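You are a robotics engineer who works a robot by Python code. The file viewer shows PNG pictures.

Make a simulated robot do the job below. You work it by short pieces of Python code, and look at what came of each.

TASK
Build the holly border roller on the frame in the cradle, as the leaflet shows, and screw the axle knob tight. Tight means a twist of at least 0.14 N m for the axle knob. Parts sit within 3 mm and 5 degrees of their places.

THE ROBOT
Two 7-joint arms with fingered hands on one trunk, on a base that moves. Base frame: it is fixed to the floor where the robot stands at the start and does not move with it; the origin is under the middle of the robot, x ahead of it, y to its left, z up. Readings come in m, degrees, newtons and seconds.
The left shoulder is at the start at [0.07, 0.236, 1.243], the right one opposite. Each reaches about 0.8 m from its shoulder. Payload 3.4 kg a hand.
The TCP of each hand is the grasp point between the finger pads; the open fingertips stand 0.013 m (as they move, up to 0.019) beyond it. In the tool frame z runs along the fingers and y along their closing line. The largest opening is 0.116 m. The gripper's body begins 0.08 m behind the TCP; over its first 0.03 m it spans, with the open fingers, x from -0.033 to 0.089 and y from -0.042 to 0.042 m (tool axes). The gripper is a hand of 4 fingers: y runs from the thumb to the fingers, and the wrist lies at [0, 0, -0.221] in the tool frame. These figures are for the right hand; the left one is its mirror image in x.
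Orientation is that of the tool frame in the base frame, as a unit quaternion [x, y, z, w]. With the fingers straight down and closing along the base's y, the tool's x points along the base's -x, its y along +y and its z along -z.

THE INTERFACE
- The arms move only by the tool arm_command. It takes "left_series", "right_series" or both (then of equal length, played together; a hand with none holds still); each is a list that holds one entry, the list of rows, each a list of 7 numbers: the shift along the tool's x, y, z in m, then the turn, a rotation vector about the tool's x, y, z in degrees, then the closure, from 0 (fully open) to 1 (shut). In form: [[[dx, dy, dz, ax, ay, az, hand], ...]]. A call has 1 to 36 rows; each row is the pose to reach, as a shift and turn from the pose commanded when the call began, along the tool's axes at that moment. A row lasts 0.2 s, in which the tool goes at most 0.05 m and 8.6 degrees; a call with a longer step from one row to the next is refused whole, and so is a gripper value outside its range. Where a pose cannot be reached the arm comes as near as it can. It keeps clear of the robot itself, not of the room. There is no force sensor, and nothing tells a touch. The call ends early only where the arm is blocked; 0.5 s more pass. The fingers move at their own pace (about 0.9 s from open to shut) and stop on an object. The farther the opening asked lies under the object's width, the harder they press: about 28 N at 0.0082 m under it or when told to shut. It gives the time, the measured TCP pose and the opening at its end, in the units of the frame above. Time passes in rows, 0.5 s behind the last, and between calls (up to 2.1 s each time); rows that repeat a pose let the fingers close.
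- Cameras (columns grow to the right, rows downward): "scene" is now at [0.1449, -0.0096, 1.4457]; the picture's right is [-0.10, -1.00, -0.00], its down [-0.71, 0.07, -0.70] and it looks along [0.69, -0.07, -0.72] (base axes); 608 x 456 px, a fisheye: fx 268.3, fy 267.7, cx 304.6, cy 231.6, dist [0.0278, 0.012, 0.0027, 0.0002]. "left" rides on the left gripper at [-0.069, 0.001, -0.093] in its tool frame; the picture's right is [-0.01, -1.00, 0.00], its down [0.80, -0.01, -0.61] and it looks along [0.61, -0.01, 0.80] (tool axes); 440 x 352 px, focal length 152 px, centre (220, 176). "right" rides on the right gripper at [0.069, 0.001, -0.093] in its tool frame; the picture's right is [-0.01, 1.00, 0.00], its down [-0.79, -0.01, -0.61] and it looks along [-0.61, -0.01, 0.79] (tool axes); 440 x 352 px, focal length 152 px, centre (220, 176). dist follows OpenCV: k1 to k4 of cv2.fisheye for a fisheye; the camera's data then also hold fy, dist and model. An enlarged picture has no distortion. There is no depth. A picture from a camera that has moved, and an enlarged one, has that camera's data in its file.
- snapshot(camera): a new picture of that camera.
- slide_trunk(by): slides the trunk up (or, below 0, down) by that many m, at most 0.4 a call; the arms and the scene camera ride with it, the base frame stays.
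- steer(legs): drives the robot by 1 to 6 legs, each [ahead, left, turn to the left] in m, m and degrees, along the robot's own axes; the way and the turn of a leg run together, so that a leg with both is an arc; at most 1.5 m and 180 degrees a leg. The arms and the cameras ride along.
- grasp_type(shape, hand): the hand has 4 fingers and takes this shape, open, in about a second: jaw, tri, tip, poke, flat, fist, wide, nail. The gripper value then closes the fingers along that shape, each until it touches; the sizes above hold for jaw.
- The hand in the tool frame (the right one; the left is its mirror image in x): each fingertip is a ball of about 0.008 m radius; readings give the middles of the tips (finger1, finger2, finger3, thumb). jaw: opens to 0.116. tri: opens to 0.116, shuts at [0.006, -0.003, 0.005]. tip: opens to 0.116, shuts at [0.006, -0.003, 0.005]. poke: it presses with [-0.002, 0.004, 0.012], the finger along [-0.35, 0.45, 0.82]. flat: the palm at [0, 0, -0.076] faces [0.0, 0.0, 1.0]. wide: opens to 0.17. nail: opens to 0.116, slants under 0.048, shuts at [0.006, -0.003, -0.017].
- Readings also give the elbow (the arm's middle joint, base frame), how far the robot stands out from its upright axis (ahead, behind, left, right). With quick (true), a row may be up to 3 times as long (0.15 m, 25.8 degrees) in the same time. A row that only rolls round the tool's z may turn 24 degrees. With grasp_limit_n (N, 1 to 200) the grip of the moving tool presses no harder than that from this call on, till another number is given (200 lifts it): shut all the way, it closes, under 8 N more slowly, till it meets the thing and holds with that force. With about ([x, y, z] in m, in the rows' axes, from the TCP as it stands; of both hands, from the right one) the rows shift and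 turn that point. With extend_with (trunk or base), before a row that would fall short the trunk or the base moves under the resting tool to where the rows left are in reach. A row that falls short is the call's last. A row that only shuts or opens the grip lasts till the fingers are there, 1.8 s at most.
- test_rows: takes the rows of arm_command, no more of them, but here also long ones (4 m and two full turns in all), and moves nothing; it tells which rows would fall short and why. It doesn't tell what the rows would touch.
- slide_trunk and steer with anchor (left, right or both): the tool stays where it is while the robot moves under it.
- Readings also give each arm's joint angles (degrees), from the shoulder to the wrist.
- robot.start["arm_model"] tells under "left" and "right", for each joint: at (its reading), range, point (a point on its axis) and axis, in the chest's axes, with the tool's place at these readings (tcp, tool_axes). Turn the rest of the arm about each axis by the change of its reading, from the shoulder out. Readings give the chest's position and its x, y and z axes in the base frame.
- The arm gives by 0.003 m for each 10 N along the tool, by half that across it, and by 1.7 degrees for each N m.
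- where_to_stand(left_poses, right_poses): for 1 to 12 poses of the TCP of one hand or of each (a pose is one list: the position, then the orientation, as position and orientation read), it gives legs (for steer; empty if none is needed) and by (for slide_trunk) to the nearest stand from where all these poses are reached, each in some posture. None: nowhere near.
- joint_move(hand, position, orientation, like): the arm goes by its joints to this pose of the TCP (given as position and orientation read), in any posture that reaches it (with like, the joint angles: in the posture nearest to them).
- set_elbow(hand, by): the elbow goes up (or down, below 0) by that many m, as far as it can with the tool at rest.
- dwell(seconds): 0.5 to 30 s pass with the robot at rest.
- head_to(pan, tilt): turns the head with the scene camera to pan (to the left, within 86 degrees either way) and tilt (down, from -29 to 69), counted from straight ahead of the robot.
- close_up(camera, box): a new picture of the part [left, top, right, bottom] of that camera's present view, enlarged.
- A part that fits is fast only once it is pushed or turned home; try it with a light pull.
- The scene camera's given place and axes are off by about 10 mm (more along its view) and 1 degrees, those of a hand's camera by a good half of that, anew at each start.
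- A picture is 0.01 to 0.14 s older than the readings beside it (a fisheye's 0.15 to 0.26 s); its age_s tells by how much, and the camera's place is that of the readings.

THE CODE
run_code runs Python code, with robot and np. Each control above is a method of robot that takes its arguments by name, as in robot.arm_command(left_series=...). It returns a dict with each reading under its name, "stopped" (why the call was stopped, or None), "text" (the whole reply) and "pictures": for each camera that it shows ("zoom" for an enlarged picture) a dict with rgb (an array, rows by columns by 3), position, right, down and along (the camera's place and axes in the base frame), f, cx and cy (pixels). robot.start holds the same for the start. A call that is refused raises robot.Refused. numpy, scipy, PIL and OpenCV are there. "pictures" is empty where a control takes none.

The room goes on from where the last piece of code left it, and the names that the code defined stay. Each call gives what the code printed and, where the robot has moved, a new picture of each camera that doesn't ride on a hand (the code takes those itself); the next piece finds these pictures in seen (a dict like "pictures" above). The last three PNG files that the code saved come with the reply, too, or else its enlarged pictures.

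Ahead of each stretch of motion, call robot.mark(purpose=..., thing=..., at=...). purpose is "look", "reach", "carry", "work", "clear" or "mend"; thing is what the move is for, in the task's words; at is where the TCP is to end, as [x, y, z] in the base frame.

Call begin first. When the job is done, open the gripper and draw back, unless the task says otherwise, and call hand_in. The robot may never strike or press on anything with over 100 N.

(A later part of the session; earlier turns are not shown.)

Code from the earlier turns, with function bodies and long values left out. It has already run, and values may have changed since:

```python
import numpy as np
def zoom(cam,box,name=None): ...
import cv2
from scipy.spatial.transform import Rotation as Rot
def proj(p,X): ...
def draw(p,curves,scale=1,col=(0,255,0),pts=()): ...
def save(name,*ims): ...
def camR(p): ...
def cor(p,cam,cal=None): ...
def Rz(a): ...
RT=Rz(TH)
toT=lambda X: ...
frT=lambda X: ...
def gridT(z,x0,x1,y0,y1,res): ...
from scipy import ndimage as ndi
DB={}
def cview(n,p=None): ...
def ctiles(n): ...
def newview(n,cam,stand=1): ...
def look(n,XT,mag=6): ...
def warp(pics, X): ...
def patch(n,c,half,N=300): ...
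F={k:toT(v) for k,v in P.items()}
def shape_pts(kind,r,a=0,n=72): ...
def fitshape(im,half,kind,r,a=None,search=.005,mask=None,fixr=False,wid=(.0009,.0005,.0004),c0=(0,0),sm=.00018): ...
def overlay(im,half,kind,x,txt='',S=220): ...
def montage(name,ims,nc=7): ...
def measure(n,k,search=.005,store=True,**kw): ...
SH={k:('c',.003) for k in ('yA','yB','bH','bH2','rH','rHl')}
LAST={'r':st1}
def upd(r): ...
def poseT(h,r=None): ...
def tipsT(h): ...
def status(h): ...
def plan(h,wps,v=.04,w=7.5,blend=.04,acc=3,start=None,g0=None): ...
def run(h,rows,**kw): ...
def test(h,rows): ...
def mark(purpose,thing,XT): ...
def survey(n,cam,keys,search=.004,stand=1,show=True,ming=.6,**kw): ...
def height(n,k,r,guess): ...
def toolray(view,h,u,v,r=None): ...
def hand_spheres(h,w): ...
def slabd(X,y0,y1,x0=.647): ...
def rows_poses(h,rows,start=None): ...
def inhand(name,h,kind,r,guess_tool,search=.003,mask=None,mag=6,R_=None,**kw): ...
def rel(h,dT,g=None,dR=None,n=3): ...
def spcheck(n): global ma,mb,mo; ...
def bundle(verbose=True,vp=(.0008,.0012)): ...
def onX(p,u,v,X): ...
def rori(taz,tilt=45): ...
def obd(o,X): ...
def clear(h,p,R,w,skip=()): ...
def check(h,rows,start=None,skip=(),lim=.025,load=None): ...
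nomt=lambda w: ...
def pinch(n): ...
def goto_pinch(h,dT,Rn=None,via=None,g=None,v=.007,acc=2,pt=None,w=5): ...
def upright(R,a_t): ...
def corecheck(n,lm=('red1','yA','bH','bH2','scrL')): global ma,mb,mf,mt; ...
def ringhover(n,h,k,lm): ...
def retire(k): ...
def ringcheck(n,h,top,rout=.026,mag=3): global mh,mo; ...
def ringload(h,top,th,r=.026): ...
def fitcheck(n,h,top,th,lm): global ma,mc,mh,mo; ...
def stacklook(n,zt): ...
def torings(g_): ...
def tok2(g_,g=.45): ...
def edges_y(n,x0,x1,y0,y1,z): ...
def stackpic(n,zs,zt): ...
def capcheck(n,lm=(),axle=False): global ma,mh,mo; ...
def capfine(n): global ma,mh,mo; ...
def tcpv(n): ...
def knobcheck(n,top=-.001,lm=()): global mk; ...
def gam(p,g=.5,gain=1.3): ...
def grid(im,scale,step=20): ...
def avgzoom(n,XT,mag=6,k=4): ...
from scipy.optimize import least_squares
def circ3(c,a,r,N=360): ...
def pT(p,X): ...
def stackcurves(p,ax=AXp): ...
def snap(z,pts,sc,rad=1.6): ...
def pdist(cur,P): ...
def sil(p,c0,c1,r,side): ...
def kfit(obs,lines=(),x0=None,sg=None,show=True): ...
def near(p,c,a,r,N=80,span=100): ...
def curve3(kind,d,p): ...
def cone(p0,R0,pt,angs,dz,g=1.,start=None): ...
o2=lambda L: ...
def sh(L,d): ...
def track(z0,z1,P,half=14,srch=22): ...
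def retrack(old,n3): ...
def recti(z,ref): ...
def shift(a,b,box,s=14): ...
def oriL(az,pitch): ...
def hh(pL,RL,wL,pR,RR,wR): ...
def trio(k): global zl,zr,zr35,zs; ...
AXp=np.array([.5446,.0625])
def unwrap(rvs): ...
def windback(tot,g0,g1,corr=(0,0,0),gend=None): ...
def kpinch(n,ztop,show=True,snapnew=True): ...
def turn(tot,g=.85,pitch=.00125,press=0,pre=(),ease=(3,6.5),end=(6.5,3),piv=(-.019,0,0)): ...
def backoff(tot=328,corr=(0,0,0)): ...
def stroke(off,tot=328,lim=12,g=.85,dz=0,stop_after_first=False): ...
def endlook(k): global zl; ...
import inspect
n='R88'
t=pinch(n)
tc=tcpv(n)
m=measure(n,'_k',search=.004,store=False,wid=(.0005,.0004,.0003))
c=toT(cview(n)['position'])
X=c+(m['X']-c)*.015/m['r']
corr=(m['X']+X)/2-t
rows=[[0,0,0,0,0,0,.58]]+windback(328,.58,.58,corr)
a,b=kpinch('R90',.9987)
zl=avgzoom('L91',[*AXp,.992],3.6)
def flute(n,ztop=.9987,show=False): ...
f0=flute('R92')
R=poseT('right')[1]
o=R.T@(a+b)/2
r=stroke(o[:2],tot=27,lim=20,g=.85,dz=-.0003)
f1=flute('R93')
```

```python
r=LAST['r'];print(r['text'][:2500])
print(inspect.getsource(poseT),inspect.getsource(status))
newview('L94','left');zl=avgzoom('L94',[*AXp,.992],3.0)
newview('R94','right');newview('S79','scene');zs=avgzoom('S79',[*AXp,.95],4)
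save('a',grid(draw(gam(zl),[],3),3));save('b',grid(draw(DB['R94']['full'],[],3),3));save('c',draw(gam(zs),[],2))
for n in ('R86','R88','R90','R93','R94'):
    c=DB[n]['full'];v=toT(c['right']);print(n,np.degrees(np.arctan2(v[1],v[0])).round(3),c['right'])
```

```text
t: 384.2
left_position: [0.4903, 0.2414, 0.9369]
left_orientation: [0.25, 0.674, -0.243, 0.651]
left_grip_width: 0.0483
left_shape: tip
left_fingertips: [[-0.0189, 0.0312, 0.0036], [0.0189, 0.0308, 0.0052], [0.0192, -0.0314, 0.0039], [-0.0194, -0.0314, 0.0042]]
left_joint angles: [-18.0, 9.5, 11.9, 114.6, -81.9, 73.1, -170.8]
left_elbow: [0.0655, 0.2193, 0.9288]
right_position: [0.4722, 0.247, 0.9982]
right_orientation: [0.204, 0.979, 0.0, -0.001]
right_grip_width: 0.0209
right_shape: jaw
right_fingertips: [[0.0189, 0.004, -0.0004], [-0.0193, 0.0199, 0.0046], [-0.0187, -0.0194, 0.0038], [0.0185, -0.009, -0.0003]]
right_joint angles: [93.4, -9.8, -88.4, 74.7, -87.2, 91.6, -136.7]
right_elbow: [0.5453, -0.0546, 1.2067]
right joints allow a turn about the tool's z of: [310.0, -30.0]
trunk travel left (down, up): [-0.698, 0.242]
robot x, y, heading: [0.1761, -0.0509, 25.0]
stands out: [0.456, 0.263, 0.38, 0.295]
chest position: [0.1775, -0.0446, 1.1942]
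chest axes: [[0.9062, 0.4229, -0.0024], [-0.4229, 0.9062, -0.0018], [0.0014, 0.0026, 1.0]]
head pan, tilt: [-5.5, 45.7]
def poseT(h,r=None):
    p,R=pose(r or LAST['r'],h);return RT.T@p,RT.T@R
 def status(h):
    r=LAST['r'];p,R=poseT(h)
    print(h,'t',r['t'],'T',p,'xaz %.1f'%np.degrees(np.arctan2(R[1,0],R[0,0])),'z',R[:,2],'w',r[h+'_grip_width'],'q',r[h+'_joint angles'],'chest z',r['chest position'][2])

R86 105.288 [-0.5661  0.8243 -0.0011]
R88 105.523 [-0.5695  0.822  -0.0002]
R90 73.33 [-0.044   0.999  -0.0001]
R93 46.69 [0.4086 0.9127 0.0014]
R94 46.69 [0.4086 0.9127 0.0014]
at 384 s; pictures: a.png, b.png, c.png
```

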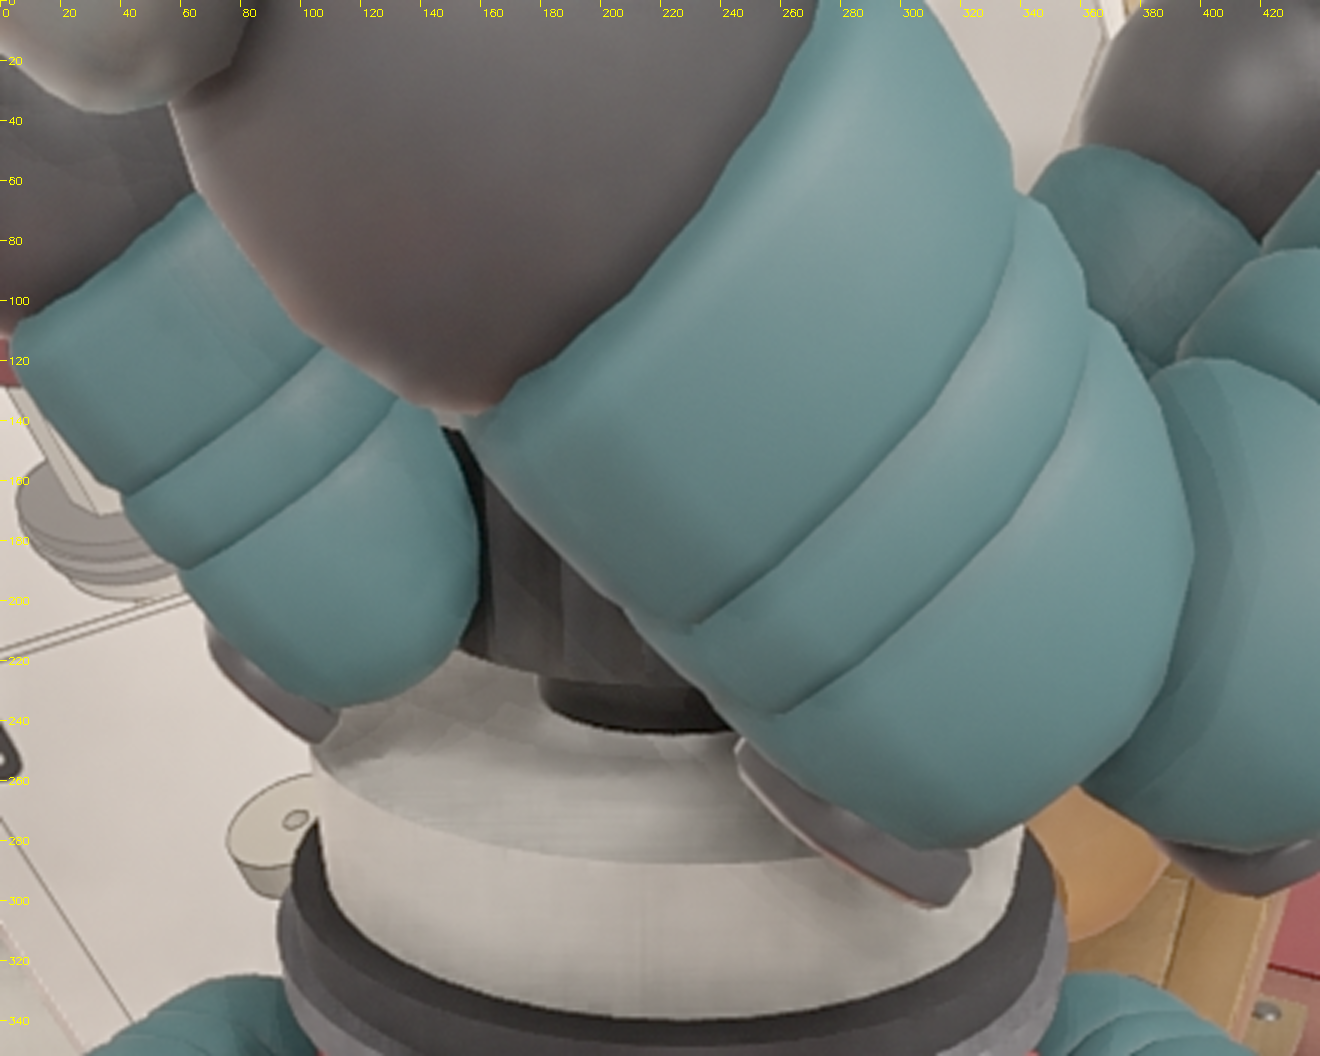

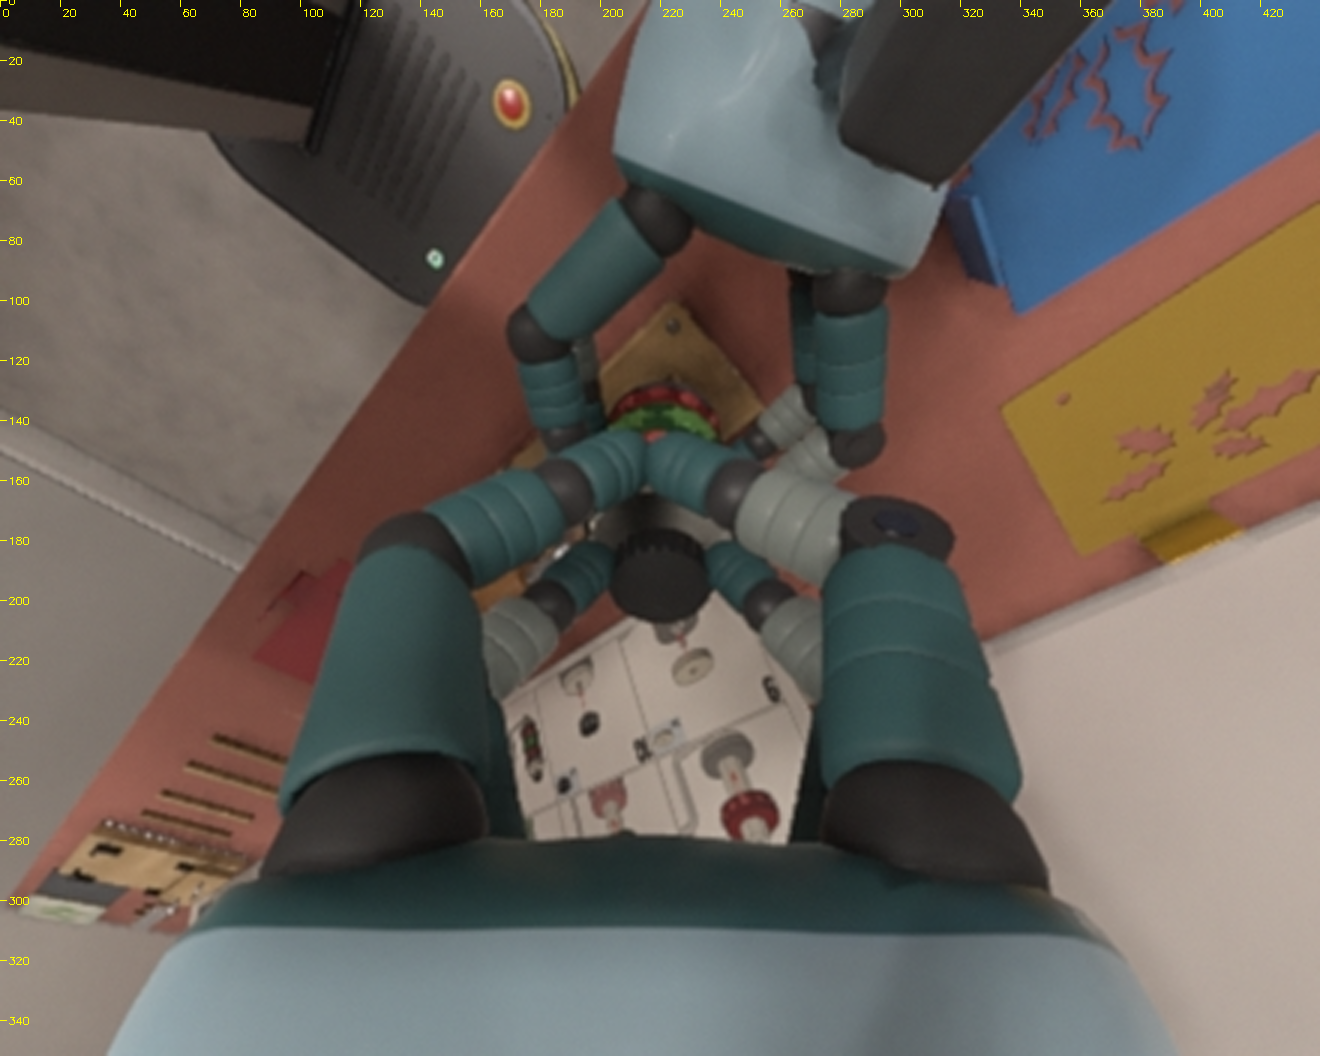

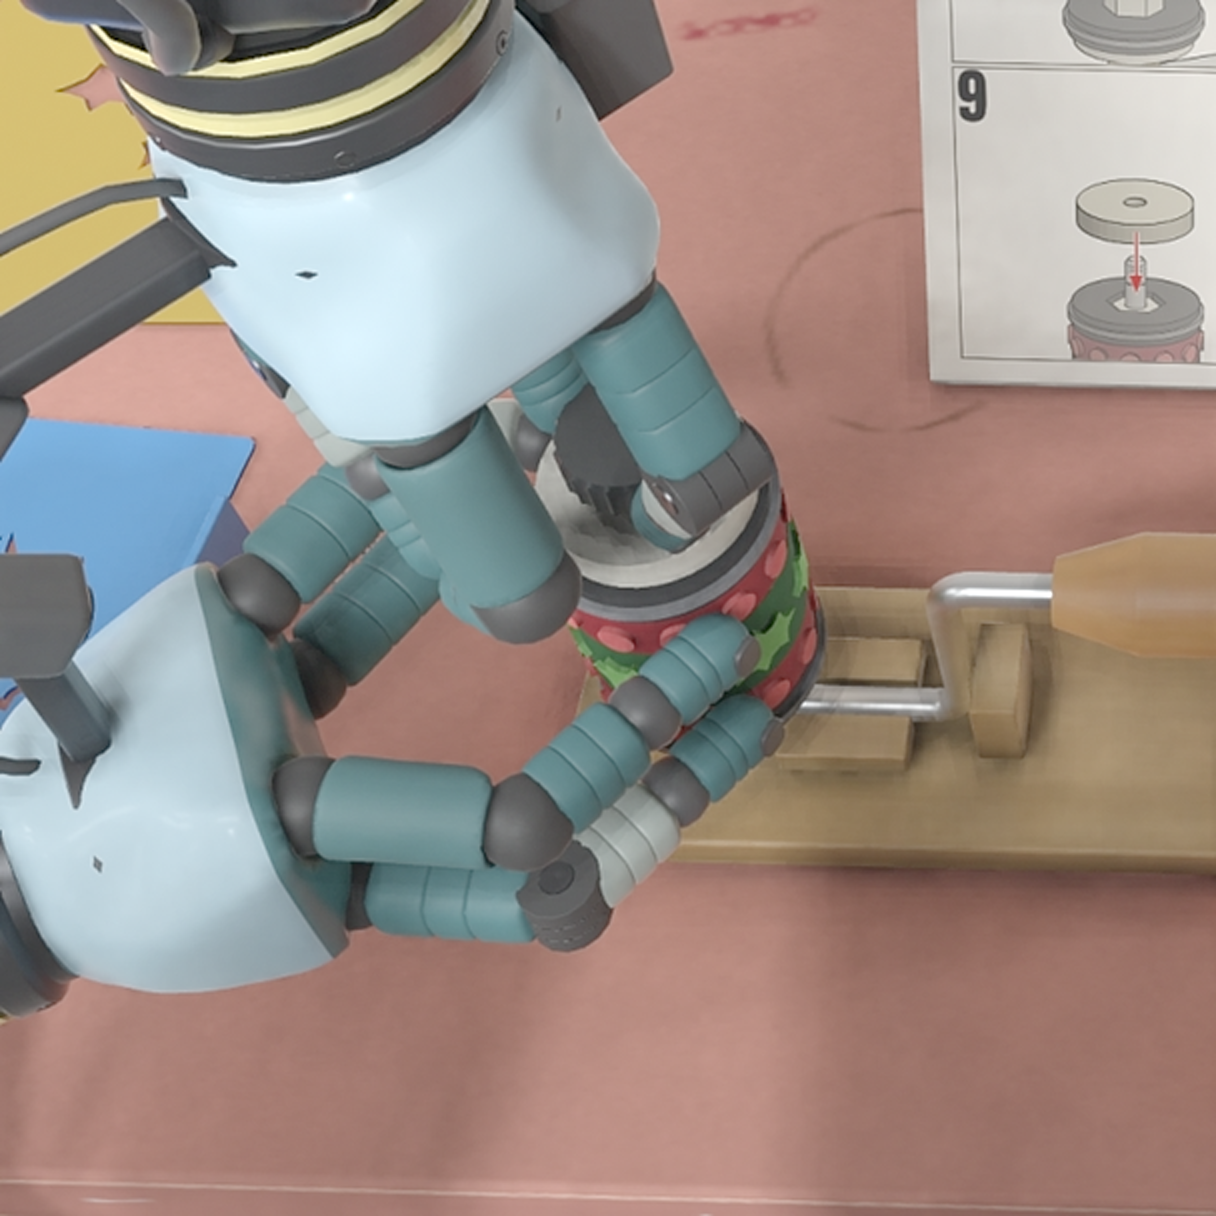

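```python
def grab(cs,k=4):
    out=[]
    for (u,v,z) in cs:
        l=int(np.clip(u-37,0,440-74));t=int(np.clip(v-30,0,352-60))
        zs_=[zoom('right',[l,t,l+74,t+60]) for i in range(k)];q=dict(zs_[0]);q['rgb']=np.mean([a['rgb'] for a in zs_],0);q['zp']=z;out.append(q)
    return out
def spring(A,B,show=True):
    "camera motion from A to B by tracked fixed features; returns turn about the vertical (deg, + = anticlockwise from above)"
    J=[];Y=[];ims=[]
    for a,b in zip(A,B):
        def g(q):
            x=q['rgb'].mean(2);x=ndi.gaussian_filter(x,1.2)-ndi.gaussian_filter(x,14);return x
        ga,gb=g(a),g(b);sc=100/np.abs(ga).max();ia,ib=[np.clip(128+x*sc,0,255).astype(np.uint8) for x in (ga,gb)]
        mk=np.zeros_like(ia);mk[25:-25,25:-25]=1
        P=cv2.goodFeaturesToTrack(ia,14,.15,22,mask=mk,blockSize=11)
        if P is None: continue
        Q,st,er=cv2.calcOpticalFlowPyrLK(ia,ib,P,None,winSize=(31,31),maxLevel=3,criteria=(3,60,.001));P=P[:,0].astype(float);Q=Q[:,0].astype(float)
        c=cor(a,'right');Rc=camR(c);o=np.array(c['position']);im=a['rgb'].astype(np.uint8).copy()
        for p_,q_,s_ in zip(P,Q,st[:,0]):
            if not s_ or np.linalg.norm(q_-p_-np.median(Q-P,0))>4: continue
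            d=Rc@np.array([(p_[0]+.5-c['cx'])/c['f'],(p_[1]+.5-c['cy'])/c['f'],1]);X=o+d*(a['zp']-o[2])/d[2];tc=frT(poseT('right')[0])
            def pr(x):
                Rw=Rot.from_rotvec(x[3:]).as_matrix();o2=tc+Rw@(o-tc)+x[:3];y=(Rw@Rc).T@(X-o2);return c['f']*y[:2]/y[2]
            J.append(np.stack([(pr(np.eye(6)[i]*1e-5)-pr(np.zeros(6)))/1e-5 for i in range(6)],1));Y.append(q_-p_)
            cv2.arrowedLine(im,tuple(p_.astype(int).tolist()),tuple((p_+3*(q_-p_)).astype(int).tolist()),(0,255,0),1)
        ims.append(im[:352,:434])
    J=np.vstack(J);Y=np.concatenate(Y);s=least_squares(lambda x:J@(x*1e-3)-Y,np.zeros(6),loss='soft_l1',f_scale=.3);x=s.x*1e-3
    sd=np.sqrt(np.diag(np.linalg.inv(J.T@J)))*1.48*np.median(np.abs(s.fun))
    print('n',len(Y)//2,'res px %.2f'%np.median(np.abs(s.fun)),'shift mm',(toT(x[:3])*1e3).round(2),'turn deg',np.degrees(toT(x[3:])).round(3),'sd z %.3f'%np.degrees(sd[5]))
    if show: save('b',*ims)
    return np.degrees(x[5])
CS=[(392,148,.861),(375,30,.861),(105,257,.863),(45,285,.868),(160,40,.28),(135,80,.28),(400,165,.861)]
A1=grab(CS);A1b=grab(CS,2)
print('null test');spring(A1,A1b)
```

```text
null test
n 72 res px 0.01 shift mm [ 0. -0.  0.] turn deg [0.    0.001 0.   ] sd z 0.000
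at 384 s; pictures: none, as the robot has not moved
```

```python
mark('reach','axle knob',poseT('right')[0])
r=run('right',[[0,0,0,0,0,0,.62]]);print(r['stopped'],r['right_fingertips'],r['left_fingertips'])
B1=grab(CS);th=spring(A1,B1);print('spring back',th,'-> N m',-th/1.7)
a,b=kpinch('R95',.9987,show=False)
f2=flute('R96')
save('a',draw(gam(f2[0]),[],2));save('c',np.repeat(np.vstack([f0[1],f1[1],f2[1]])[...,None],3,2))
```

```text
right t 385.1 T [0.5292 0.0761 0.9986] xaz 136.8 z [-0.0017  0.001  -1.    ] w 0.0438 q [93.4, -9.7, -88.4, 74.6, -87.1, 91.8, -136.5] chest z 1.1936
None [[0.0187, 0.0297, 0.0035], [-0.0188, 0.0311, 0.0055], [-0.0198, -0.0298, 0.0052], [0.018, -0.0295, 0.0052]] [[-0.0189, 0.0312, 0.0036], [0.0189, 0.0308, 0.0052], [0.0192, -0.0314, 0.0039], [-0.0194, -0.0314, 0.0042]]
n 54 res px 0.07 shift mm [ 1.15 -2.05  0.46] turn deg [-0.077  0.079 -0.516] sd z 0.001
spring back -0.5157895304687666 -> N m 0.30340560615809803
knob on plane [0.5435 0.063  0.9987] r 14.96 good 0.82 by size [0.5436 0.0628 0.9985] pinch [0.5429 0.063  0.9932] | rel tool (plane) [-0.5  0.4 -5.5] (size) [-0.7  0.4 -5.3]
R96 knob rel pinch [-0.5  0.4 -5.5] r 14.95 K [0.5435 0.063  0.9987] phase -7.4 {16: np.float64(0.2), 18: np.float64(0.13), 20: np.float64(0.04), 22: np.float64(0.27), 24: np.float64(0.45)}
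at 385 s; pictures: scene, a.png, c.png
```

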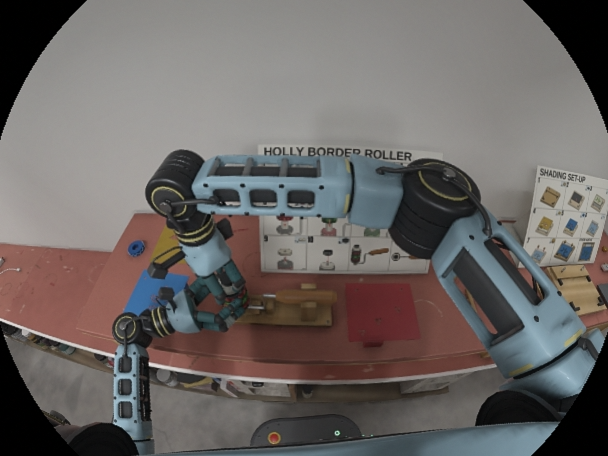

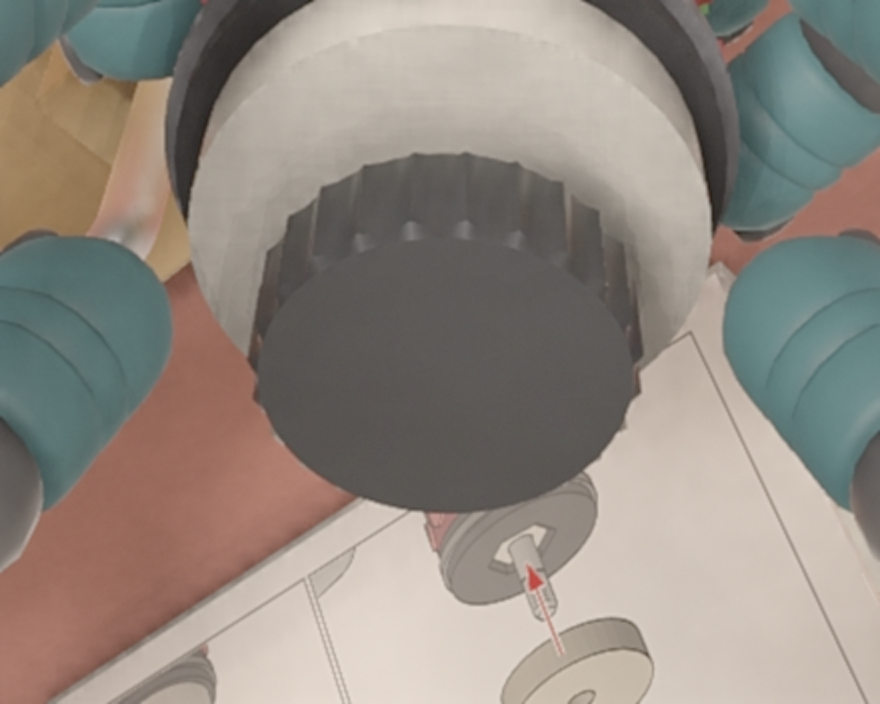

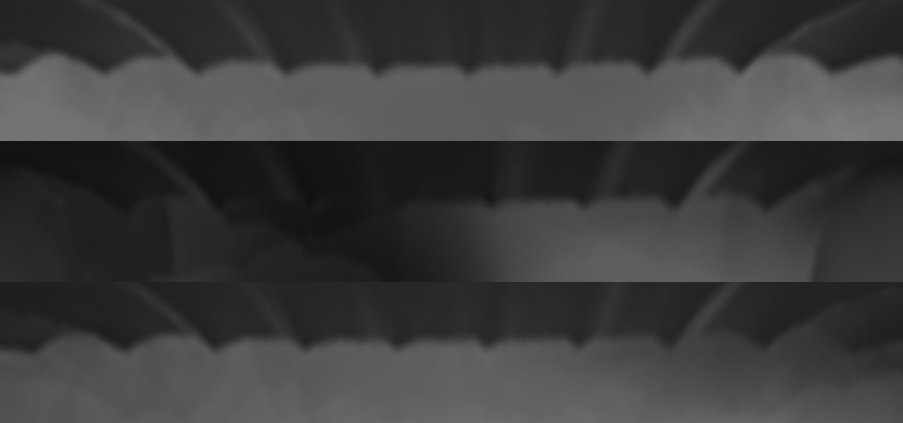

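```python
R=poseT('right')[1];o=R.T@(a+b)/2;off=np.array([o[0]+.0004,o[1],0]);K=np.array([-.019,0,0])
rows=[[*map(float,off),0,0,0,.68],[*map(float,off),0,0,0,.95]]+[[*map(float,off+K-Rz(x)@K),0,0,float(x),.95] for x in (2,5,8.5,11.5,13)]
mark('work','axle knob',rows_poses('right',rows,None)[-1][0])
r=run('right',rows,grasp_limit_n=28);print(r['stopped'],r['right_fingertips'],r['left_fingertips']);status('left')
f3=flute('R97')
newview('R98','right');save('a',draw(gam(f3[0]),[],2));save('b',grid(draw(DB['R98']['full'],[],2),2));save('c',np.repeat(np.vstack([f2[1],f3[1]])[...,None],3,2))
```

```text
right t 392.0 T [0.5326 0.079  0.9978] xaz 124.3 z [ 0.  0. -1.] w 0.0146 q [93.6, -10.7, -88.6, 72.5, -86.9, 91.7, -125.3] chest z 1.1936
None [[0.0186, 0.0038, 0.0014], [-0.0199, 0.019, 0.0042], [-0.0188, -0.0211, 0.0035], [0.0195, -0.0056, 0.0011]] [[-0.0189, 0.0312, 0.0036], [0.0189, 0.0308, 0.0052], [0.0192, -0.0314, 0.0039], [-0.0185, -0.0325, 0.0046]]
left t 392.0 T [0.5419 0.0683 0.9366] xaz 121.9 z [ 0.4973 -0.867  -0.0313] w 0.0486 q [-18.1, 9.5, 12.0, 114.5, -81.8, 73.2, -170.9] chest z 1.1936
R97 knob rel pinch [-1.3 -0.3 -5.1] r 15.06 K [0.5436 0.0627 0.9987] phase 2.2 {16: np.float64(0.57), 18: np.float64(0.76), 20: np.float64(1.31), 22: np.float64(1.29), 24: np.float64(0.92)}
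at 394 s; pictures: scene, a.png, b.png, c.png
```

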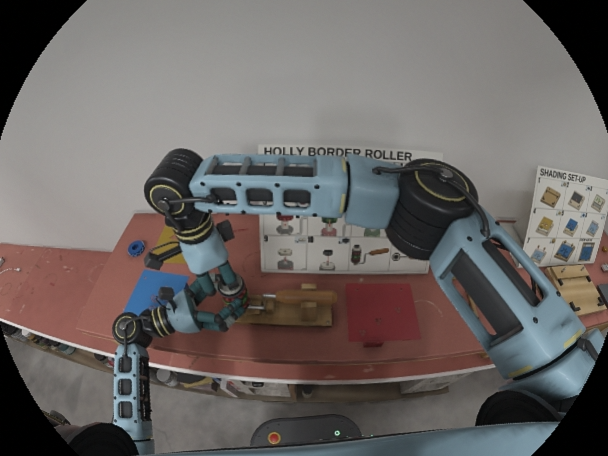

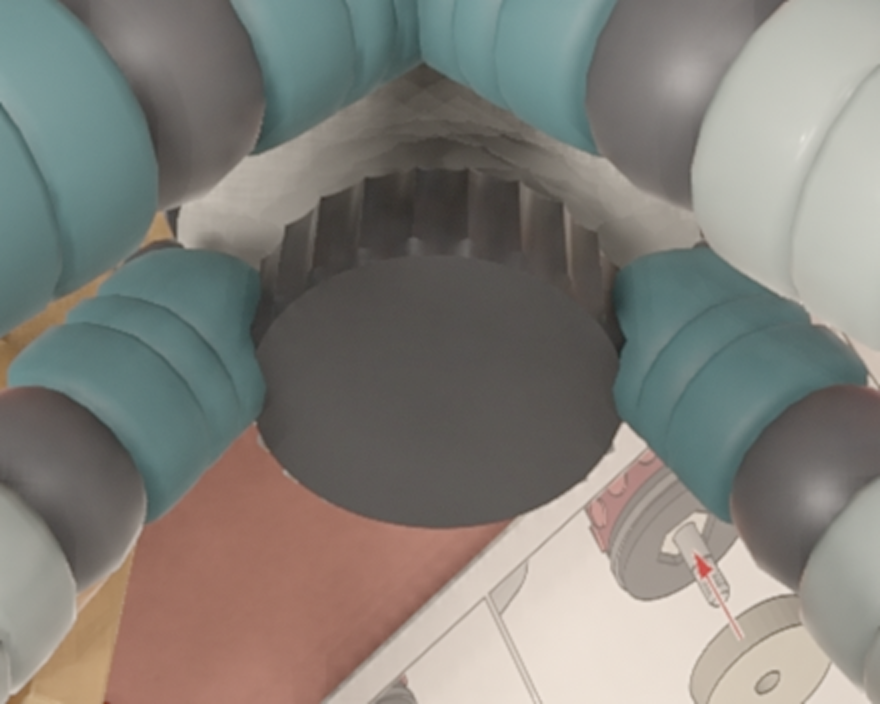

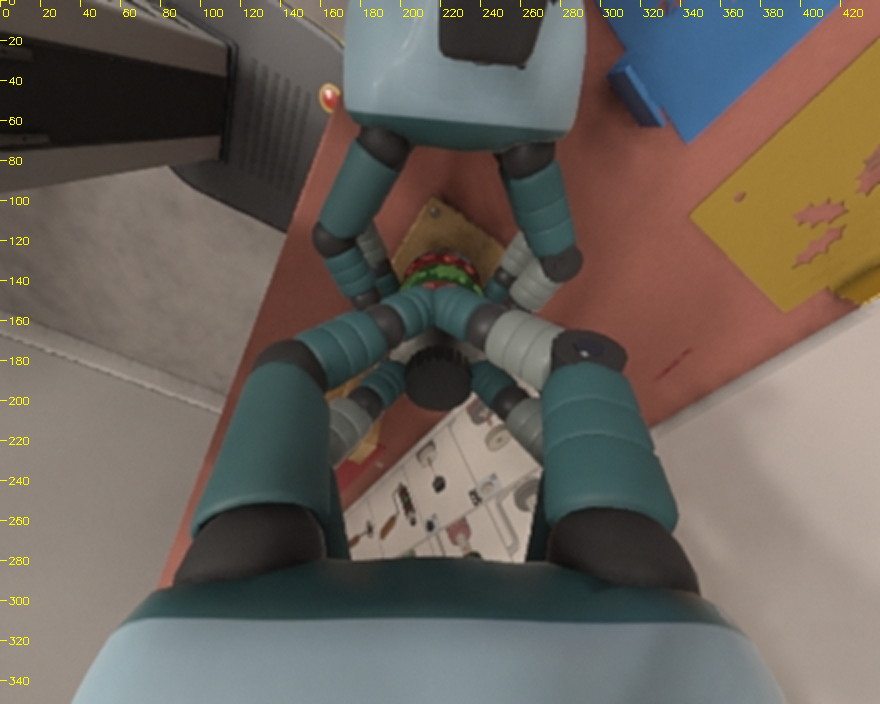

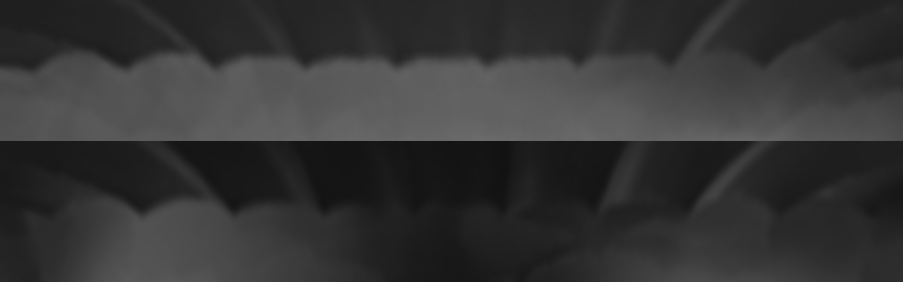

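```python
CS2=[(405,115,.861),(362,103,.861),(335,55,.861),(338,182,.861),(140,55,.28),(217,103,.872),(400,145,.861),(95,80,.3)]
A2=grab(CS2);q0=np.array(LAST['r']['right_joint angles'])
newview('L99','left');zlA=avgzoom('L99',[*AXp,.990],3.6)
mark('clear','axle knob',poseT('right')[0])
r=run('right',[[0,0,0,0,0,0,.58]]);print(r['stopped'],r['right_fingertips'],r['left_fingertips'],np.array(r['right_joint angles'])-q0)
B2=grab(CS2);th=spring(A2,B2);print('spring back',th,'-> N m',-th/1.7)
f4=flute('R100');newview('L101','left');zl=avgzoom('L101',[*AXp,.990],3.6)
save('a',draw(gam(zlA),[],2),draw(gam(zl),[],2));save('c',np.repeat(np.vstack([f2[1],f3[1],f4[1]])[...,None],3,2))
```

```text
right t 405.8 T [0.5324 0.0789 0.9982] xaz 123.8 z [-0.0012 -0.0016 -1.    ] w 0.0494 q [93.6, -10.7, -88.6, 72.4, -86.9, 91.8, -124.9] chest z 1.1936
None [[0.0187, 0.0323, 0.0061], [-0.0188, 0.0334, 0.0056], [-0.0195, -0.0328, 0.0047], [0.0173, -0.0325, 0.0041]] [[-0.019, 0.0298, 0.0042], [0.0198, 0.0309, 0.0038], [0.0192, -0.0314, 0.0039], [-0.0185, -0.0325, 0.0046]] [ 0.   0.   0.  -0.1  0.   0.1  0.4]
n 44 res px 0.25 shift mm [ 0.64 -0.31  0.11] turn deg [-0.015  0.026 -0.433] sd z 0.005
spring back -0.4331698975358761 -> N m 0.25480582207992714
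R100 knob rel pinch [-0.1 -1.1 -5.3] r 15.04 K [0.5432 0.0609 0.9987] phase -1.1 {16: np.float64(0.08), 18: np.float64(0.19), 20: np.float64(0.24), 22: np.float64(0.16), 24: np.float64(0.41)}
at 406 s; pictures: scene, a.png, c.png
```

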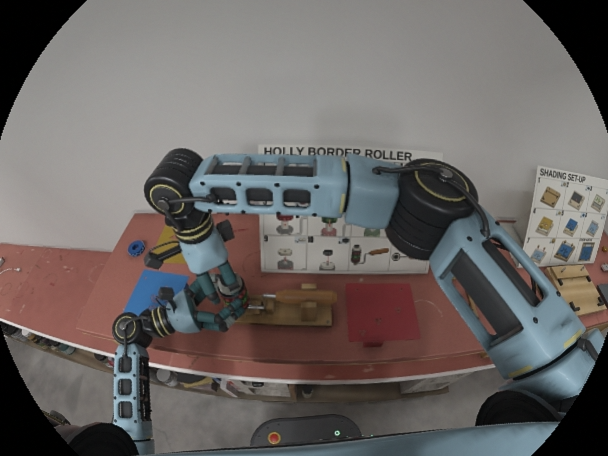

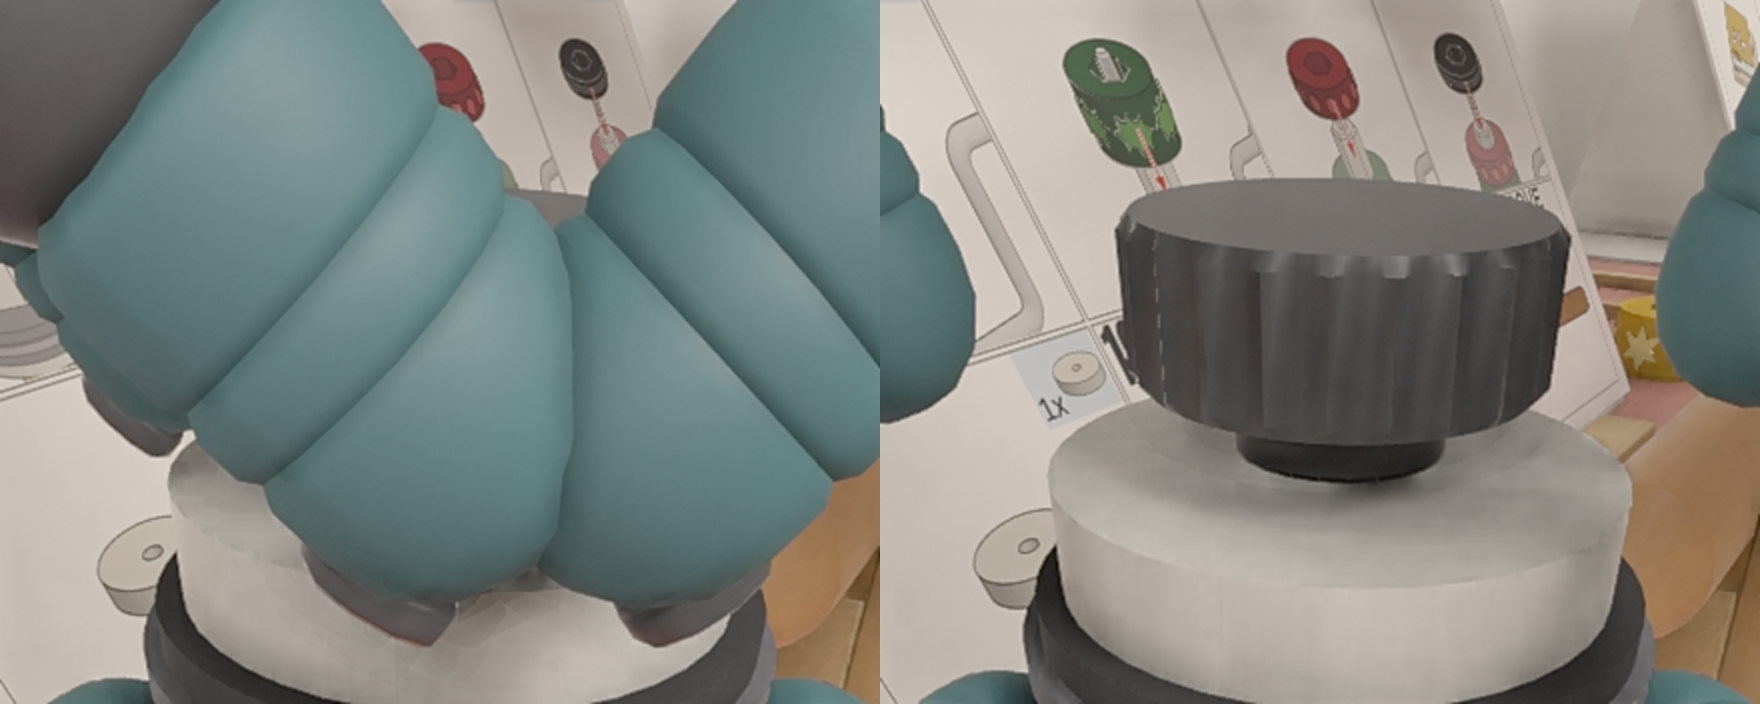

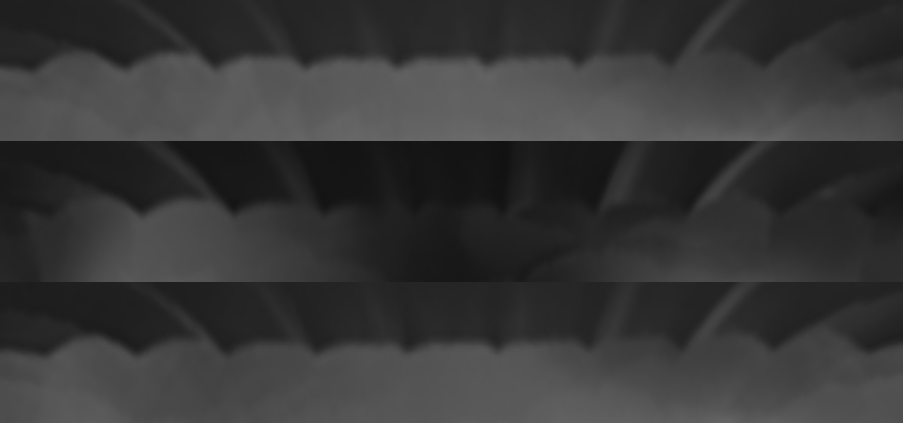

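```python
pR,RR=poseT('right');pL,RL=poseT('left');print(pR,pL)
rr=plan('right',[(pR+[0,0,.045],None,.5),(pR+[-.03,-.035,.10],None,.4),(pR+[-.07,-.12,.125],None,.3)],v=[.02,.03,.035])
zL=RL[:,2].copy();zL[2]=0
rl=[[0,0,0,0,0,0,.52],[0,0,0,0,0,0,.38],[0,0,0,0,0,0,.36]]+plan('left',[(pL-zL*.05+[0,0,.004],None,.33),(pL-zL*.125+[0,0,.03],None,.3)],v=[.02,.028],g0=.36)
N=max(len(rr),len(rl));rr+=[rr[-1]]*(N-len(rr));rl+=[rl[-1]]*(N-len(rl));print(N)
PRr=rows_poses('right',rr,None);PLl=rows_poses('left',rl,None)
for a_,b_,x,y in zip(PLl,PRr,rl,rr):
    print(a_[0],b_[0],hh(a_[0],a_[1],.116*(1-x[6]),b_[0],b_[1],.116*(1-y[6])))
print(robot.test_rows(left_series=[rl],right_series=[rr])['text'][:900])
```

```text
[0.5324 0.0789 0.9982] [0.5414 0.0683 0.9367]
12
[0.5414 0.0683 0.9367] [0.5324 0.0789 1.0011] (np.float64(0.02106418227282587), np.int64(6), np.int64(44))
[0.5414 0.0683 0.9367] [0.5324 0.0789 1.0101] (np.float64(0.02995569382413512), np.int64(6), np.int64(44))
[0.5414 0.0683 0.9367] [0.5317 0.078  1.0251] (np.float64(0.0442504663099887), np.int64(4), np.int64(44))
[0.54   0.0707 0.9369] [0.5276 0.0732 1.0448] (np.float64(0.05361542330748704), np.int64(95), np.int64(59))
[0.5357 0.0782 0.9376] [0.5196 0.0638 1.0658] (np.float64(0.0723426689369506), np.int64(95), np.int64(59))
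[0.5286 0.0905 0.9388] [0.508  0.048  1.0849] (np.float64(0.10046848446081841), np.int64(95), np.int64(59))
[0.5188 0.1075 0.942 ] [0.4951 0.0262 1.1002] (np.float64(0.12473934547400845), np.int64(14), np.int64(59))
[0.5077 0.1266 0.9474] [0.4819 0.0003 1.111 ] (np.float64(0.13995176017819044), np.int64(14), np.int64(59))
[0.4961 0.1468 0.9548] [ 0.4712 -0.0225  1.1177] (np.float64(0.15956784199084353), np.int64(14), np.int64(59))
[0.4866 0.1632 0.9614] [ 0.4646 -0.0365  1.1218] (np.float64(0.17690235026545867), np.int64(14), np.int64(59))
[0.4808 0.1732 0.9654] [ 0.4624 -0.0411  1.1232] (np.float64(0.18596791029860127), np.int64(14), np.int64(59))
[0.4789 0.1765 0.9667] [ 0.4624 -0.0411  1.1232] (np.float64(0.18792952414329037), np.int64(14), np.int64(59))
every row is in reach
left fingertips at the last pose, as now bent (base frame): [[0.418, 0.344, 0.986], [0.418, 0.345, 0.948], [0.376, 0.298, 0.948], [0.377, 0.296, 0.986]]
right fingertips at the last pose, as now bent (base frame): [[0.454, 0.151, 1.118], [0.485, 0.129, 1.118], [0.445, 0.076, 1.118], [0.416, 0.098, 1.119]]
at 406 s; pictures: scene
```

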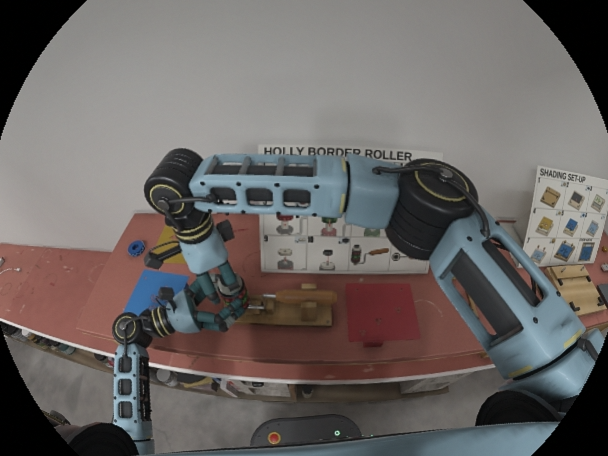

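```python
z1=zoom('scene',[258,205,348,278]);z2=zoom('scene',[342,205,432,278])
save('a',draw(z1,[],1.5),draw(z2,[],1.5))
# gap fit from the left camera
cv=cview('L101',zl)
S=lambda pts:snap(zl,[(x-880,y) for x,y in pts],2,2)
ctop=S([(1052,490),(1062,510),(1090,535),(1140,558),(1200,574),(1270,584),(1340,588),(1420,587),(1500,577),(1560,560),(1605,538),(1626,512),(1631,488),(1618,460),(1590,436),(1555,418)])
ctop=np.vstack([ctop,S([(1125,403),(1095,417),(1068,436),(1052,460)])])
hb=S([(1239,455),(1250,466),(1275,476),(1305,482),(1340,484),(1375,483),(1405,478),(1430,468),(1442,456)])
kt=np.vstack([S([(1131,212),(1150,200),(1200,187),(1270,180),(1340,178),(1420,181),(1490,191),(1540,206),(1560,222)]),S([(1555,236),(1520,247),(1460,254),(1390,257),(1320,254),(1250,248),(1190,238),(1145,224)])])
al=np.linspace(0,2*np.pi,1441)
def circ(C,r,ax):
    a=np.array([ax[0],ax[1],1.]);a/=np.linalg.norm(a);u=np.cross([0,1,0],a);u/=np.linalg.norm(u);v=np.cross(a,u)
    return proj(cv,(RT@(C+r*(np.outer(np.cos(al),u)+np.outer(np.sin(al),v))).T).T)
def mod(x):
    K=x[:3];a=np.array([x[3],x[4],1.]);return circ(K,.015,x[3:5]),circ(K-a*x[5],x[6],x[3:5]),circ(K-a*x[7]+[x[9],x[10],0],x[8],x[3:5])
def res(x):
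    o=[]
    for c,P in zip(mod(x),(kt,hb,ctop)):
        D=P[:,None]-c[None,:-1];i=np.linalg.norm(D,axis=2).argmin(1);t=c[i+1]-c[i];t/=np.linalg.norm(t,axis=1)[:,None];d=P-c[i];o+=list(d[:,0]*t[:,1]-d[:,1]*t[:,0])
    return np.r_[np.array(o)/.4,x[9]/.0003,x[10]/.0003]
s=least_squares(res,[.5432,.061,.9987,0,0,.016,.0075,.0172,.02,0,0],x_scale=[1e-3]*3+[.01]*2+[1e-3]*6,loss='soft_l1');x=s.x
print(x.round(4),'cost',s.cost,'gap mm %.2f'%((x[7]-x[5])*1e3),np.sqrt(np.diag(np.linalg.inv(s.jac.T@s.jac))).round(5))
save('b',draw(gam(zl),mod(x),3,pts=np.vstack([kt,hb,ctop])))
```

```text
[ 0.5423  0.0627  0.9995 -0.0239 -0.0028  0.0161  0.0081  0.0174  0.0231
 -0.0001 -0.0001] cost 25.19979201295039 gap mm 1.31 [0.0001 0.0002 0.     0.0011 0.0013 0.0001 0.0001 0.0001 0.0001 0.0002
 0.0003]
at 406 s; pictures: a.png, b.png
```

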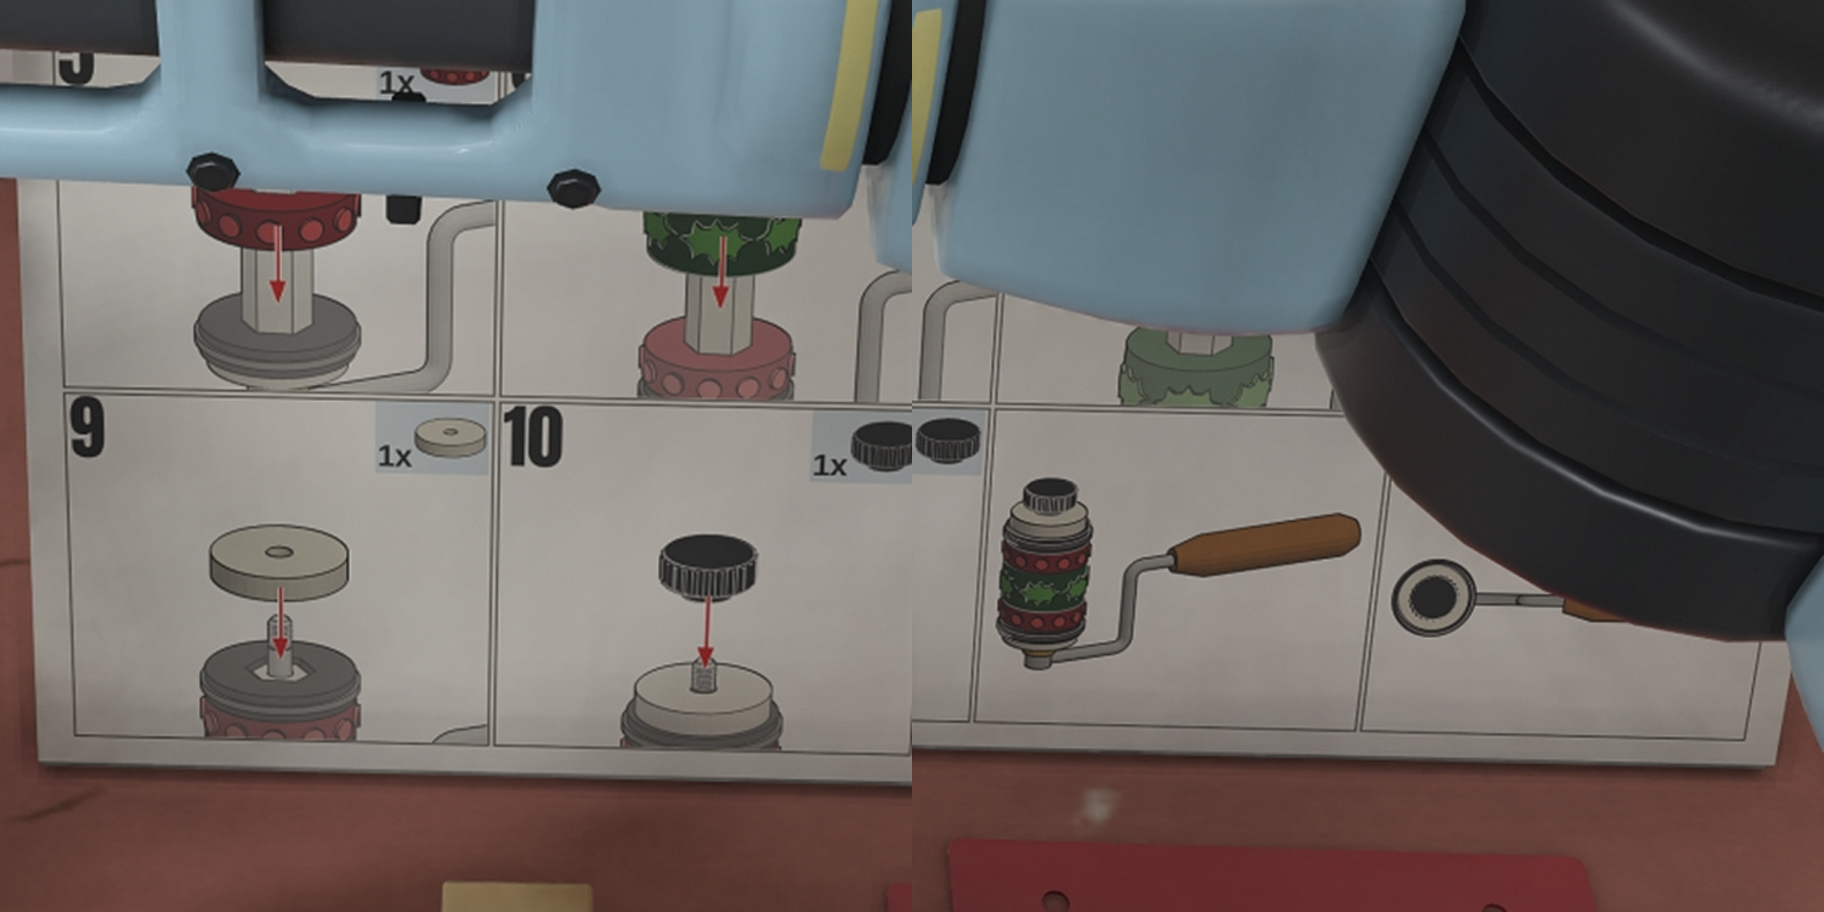

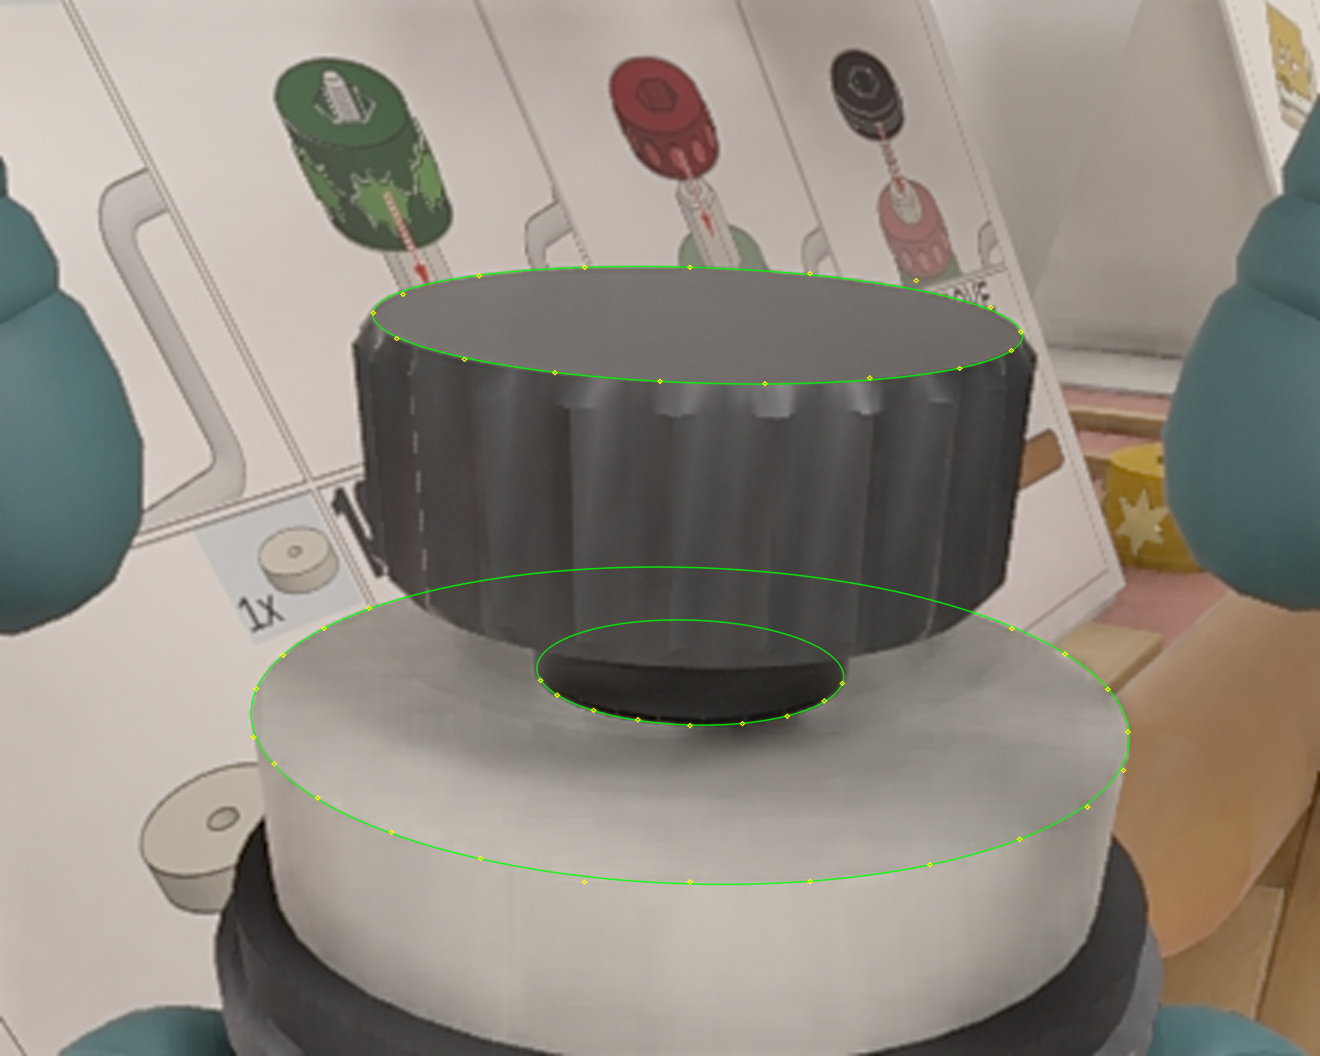

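```python
def az(cam,box,k=5):
    zs_=[zoom(cam,box) for i in range(k)];q=dict(zs_[0]);q['rgb']=np.mean([a['rgb'] for a in zs_],0);return q
p10=az('scene',[305,238,350,283]);pfin=az('scene',[340,236,385,281])
save('a',grid(draw(gam(p10,.7,1.6),[],1.6),1.6),grid(draw(gam(pfin,.7,1.6),[],1.6),1.6))
newview('R102','right');save('b',grid(draw(DB['R102']['full'],[],3),3))
```

```text
at 406 s; pictures: a.png, b.png
```

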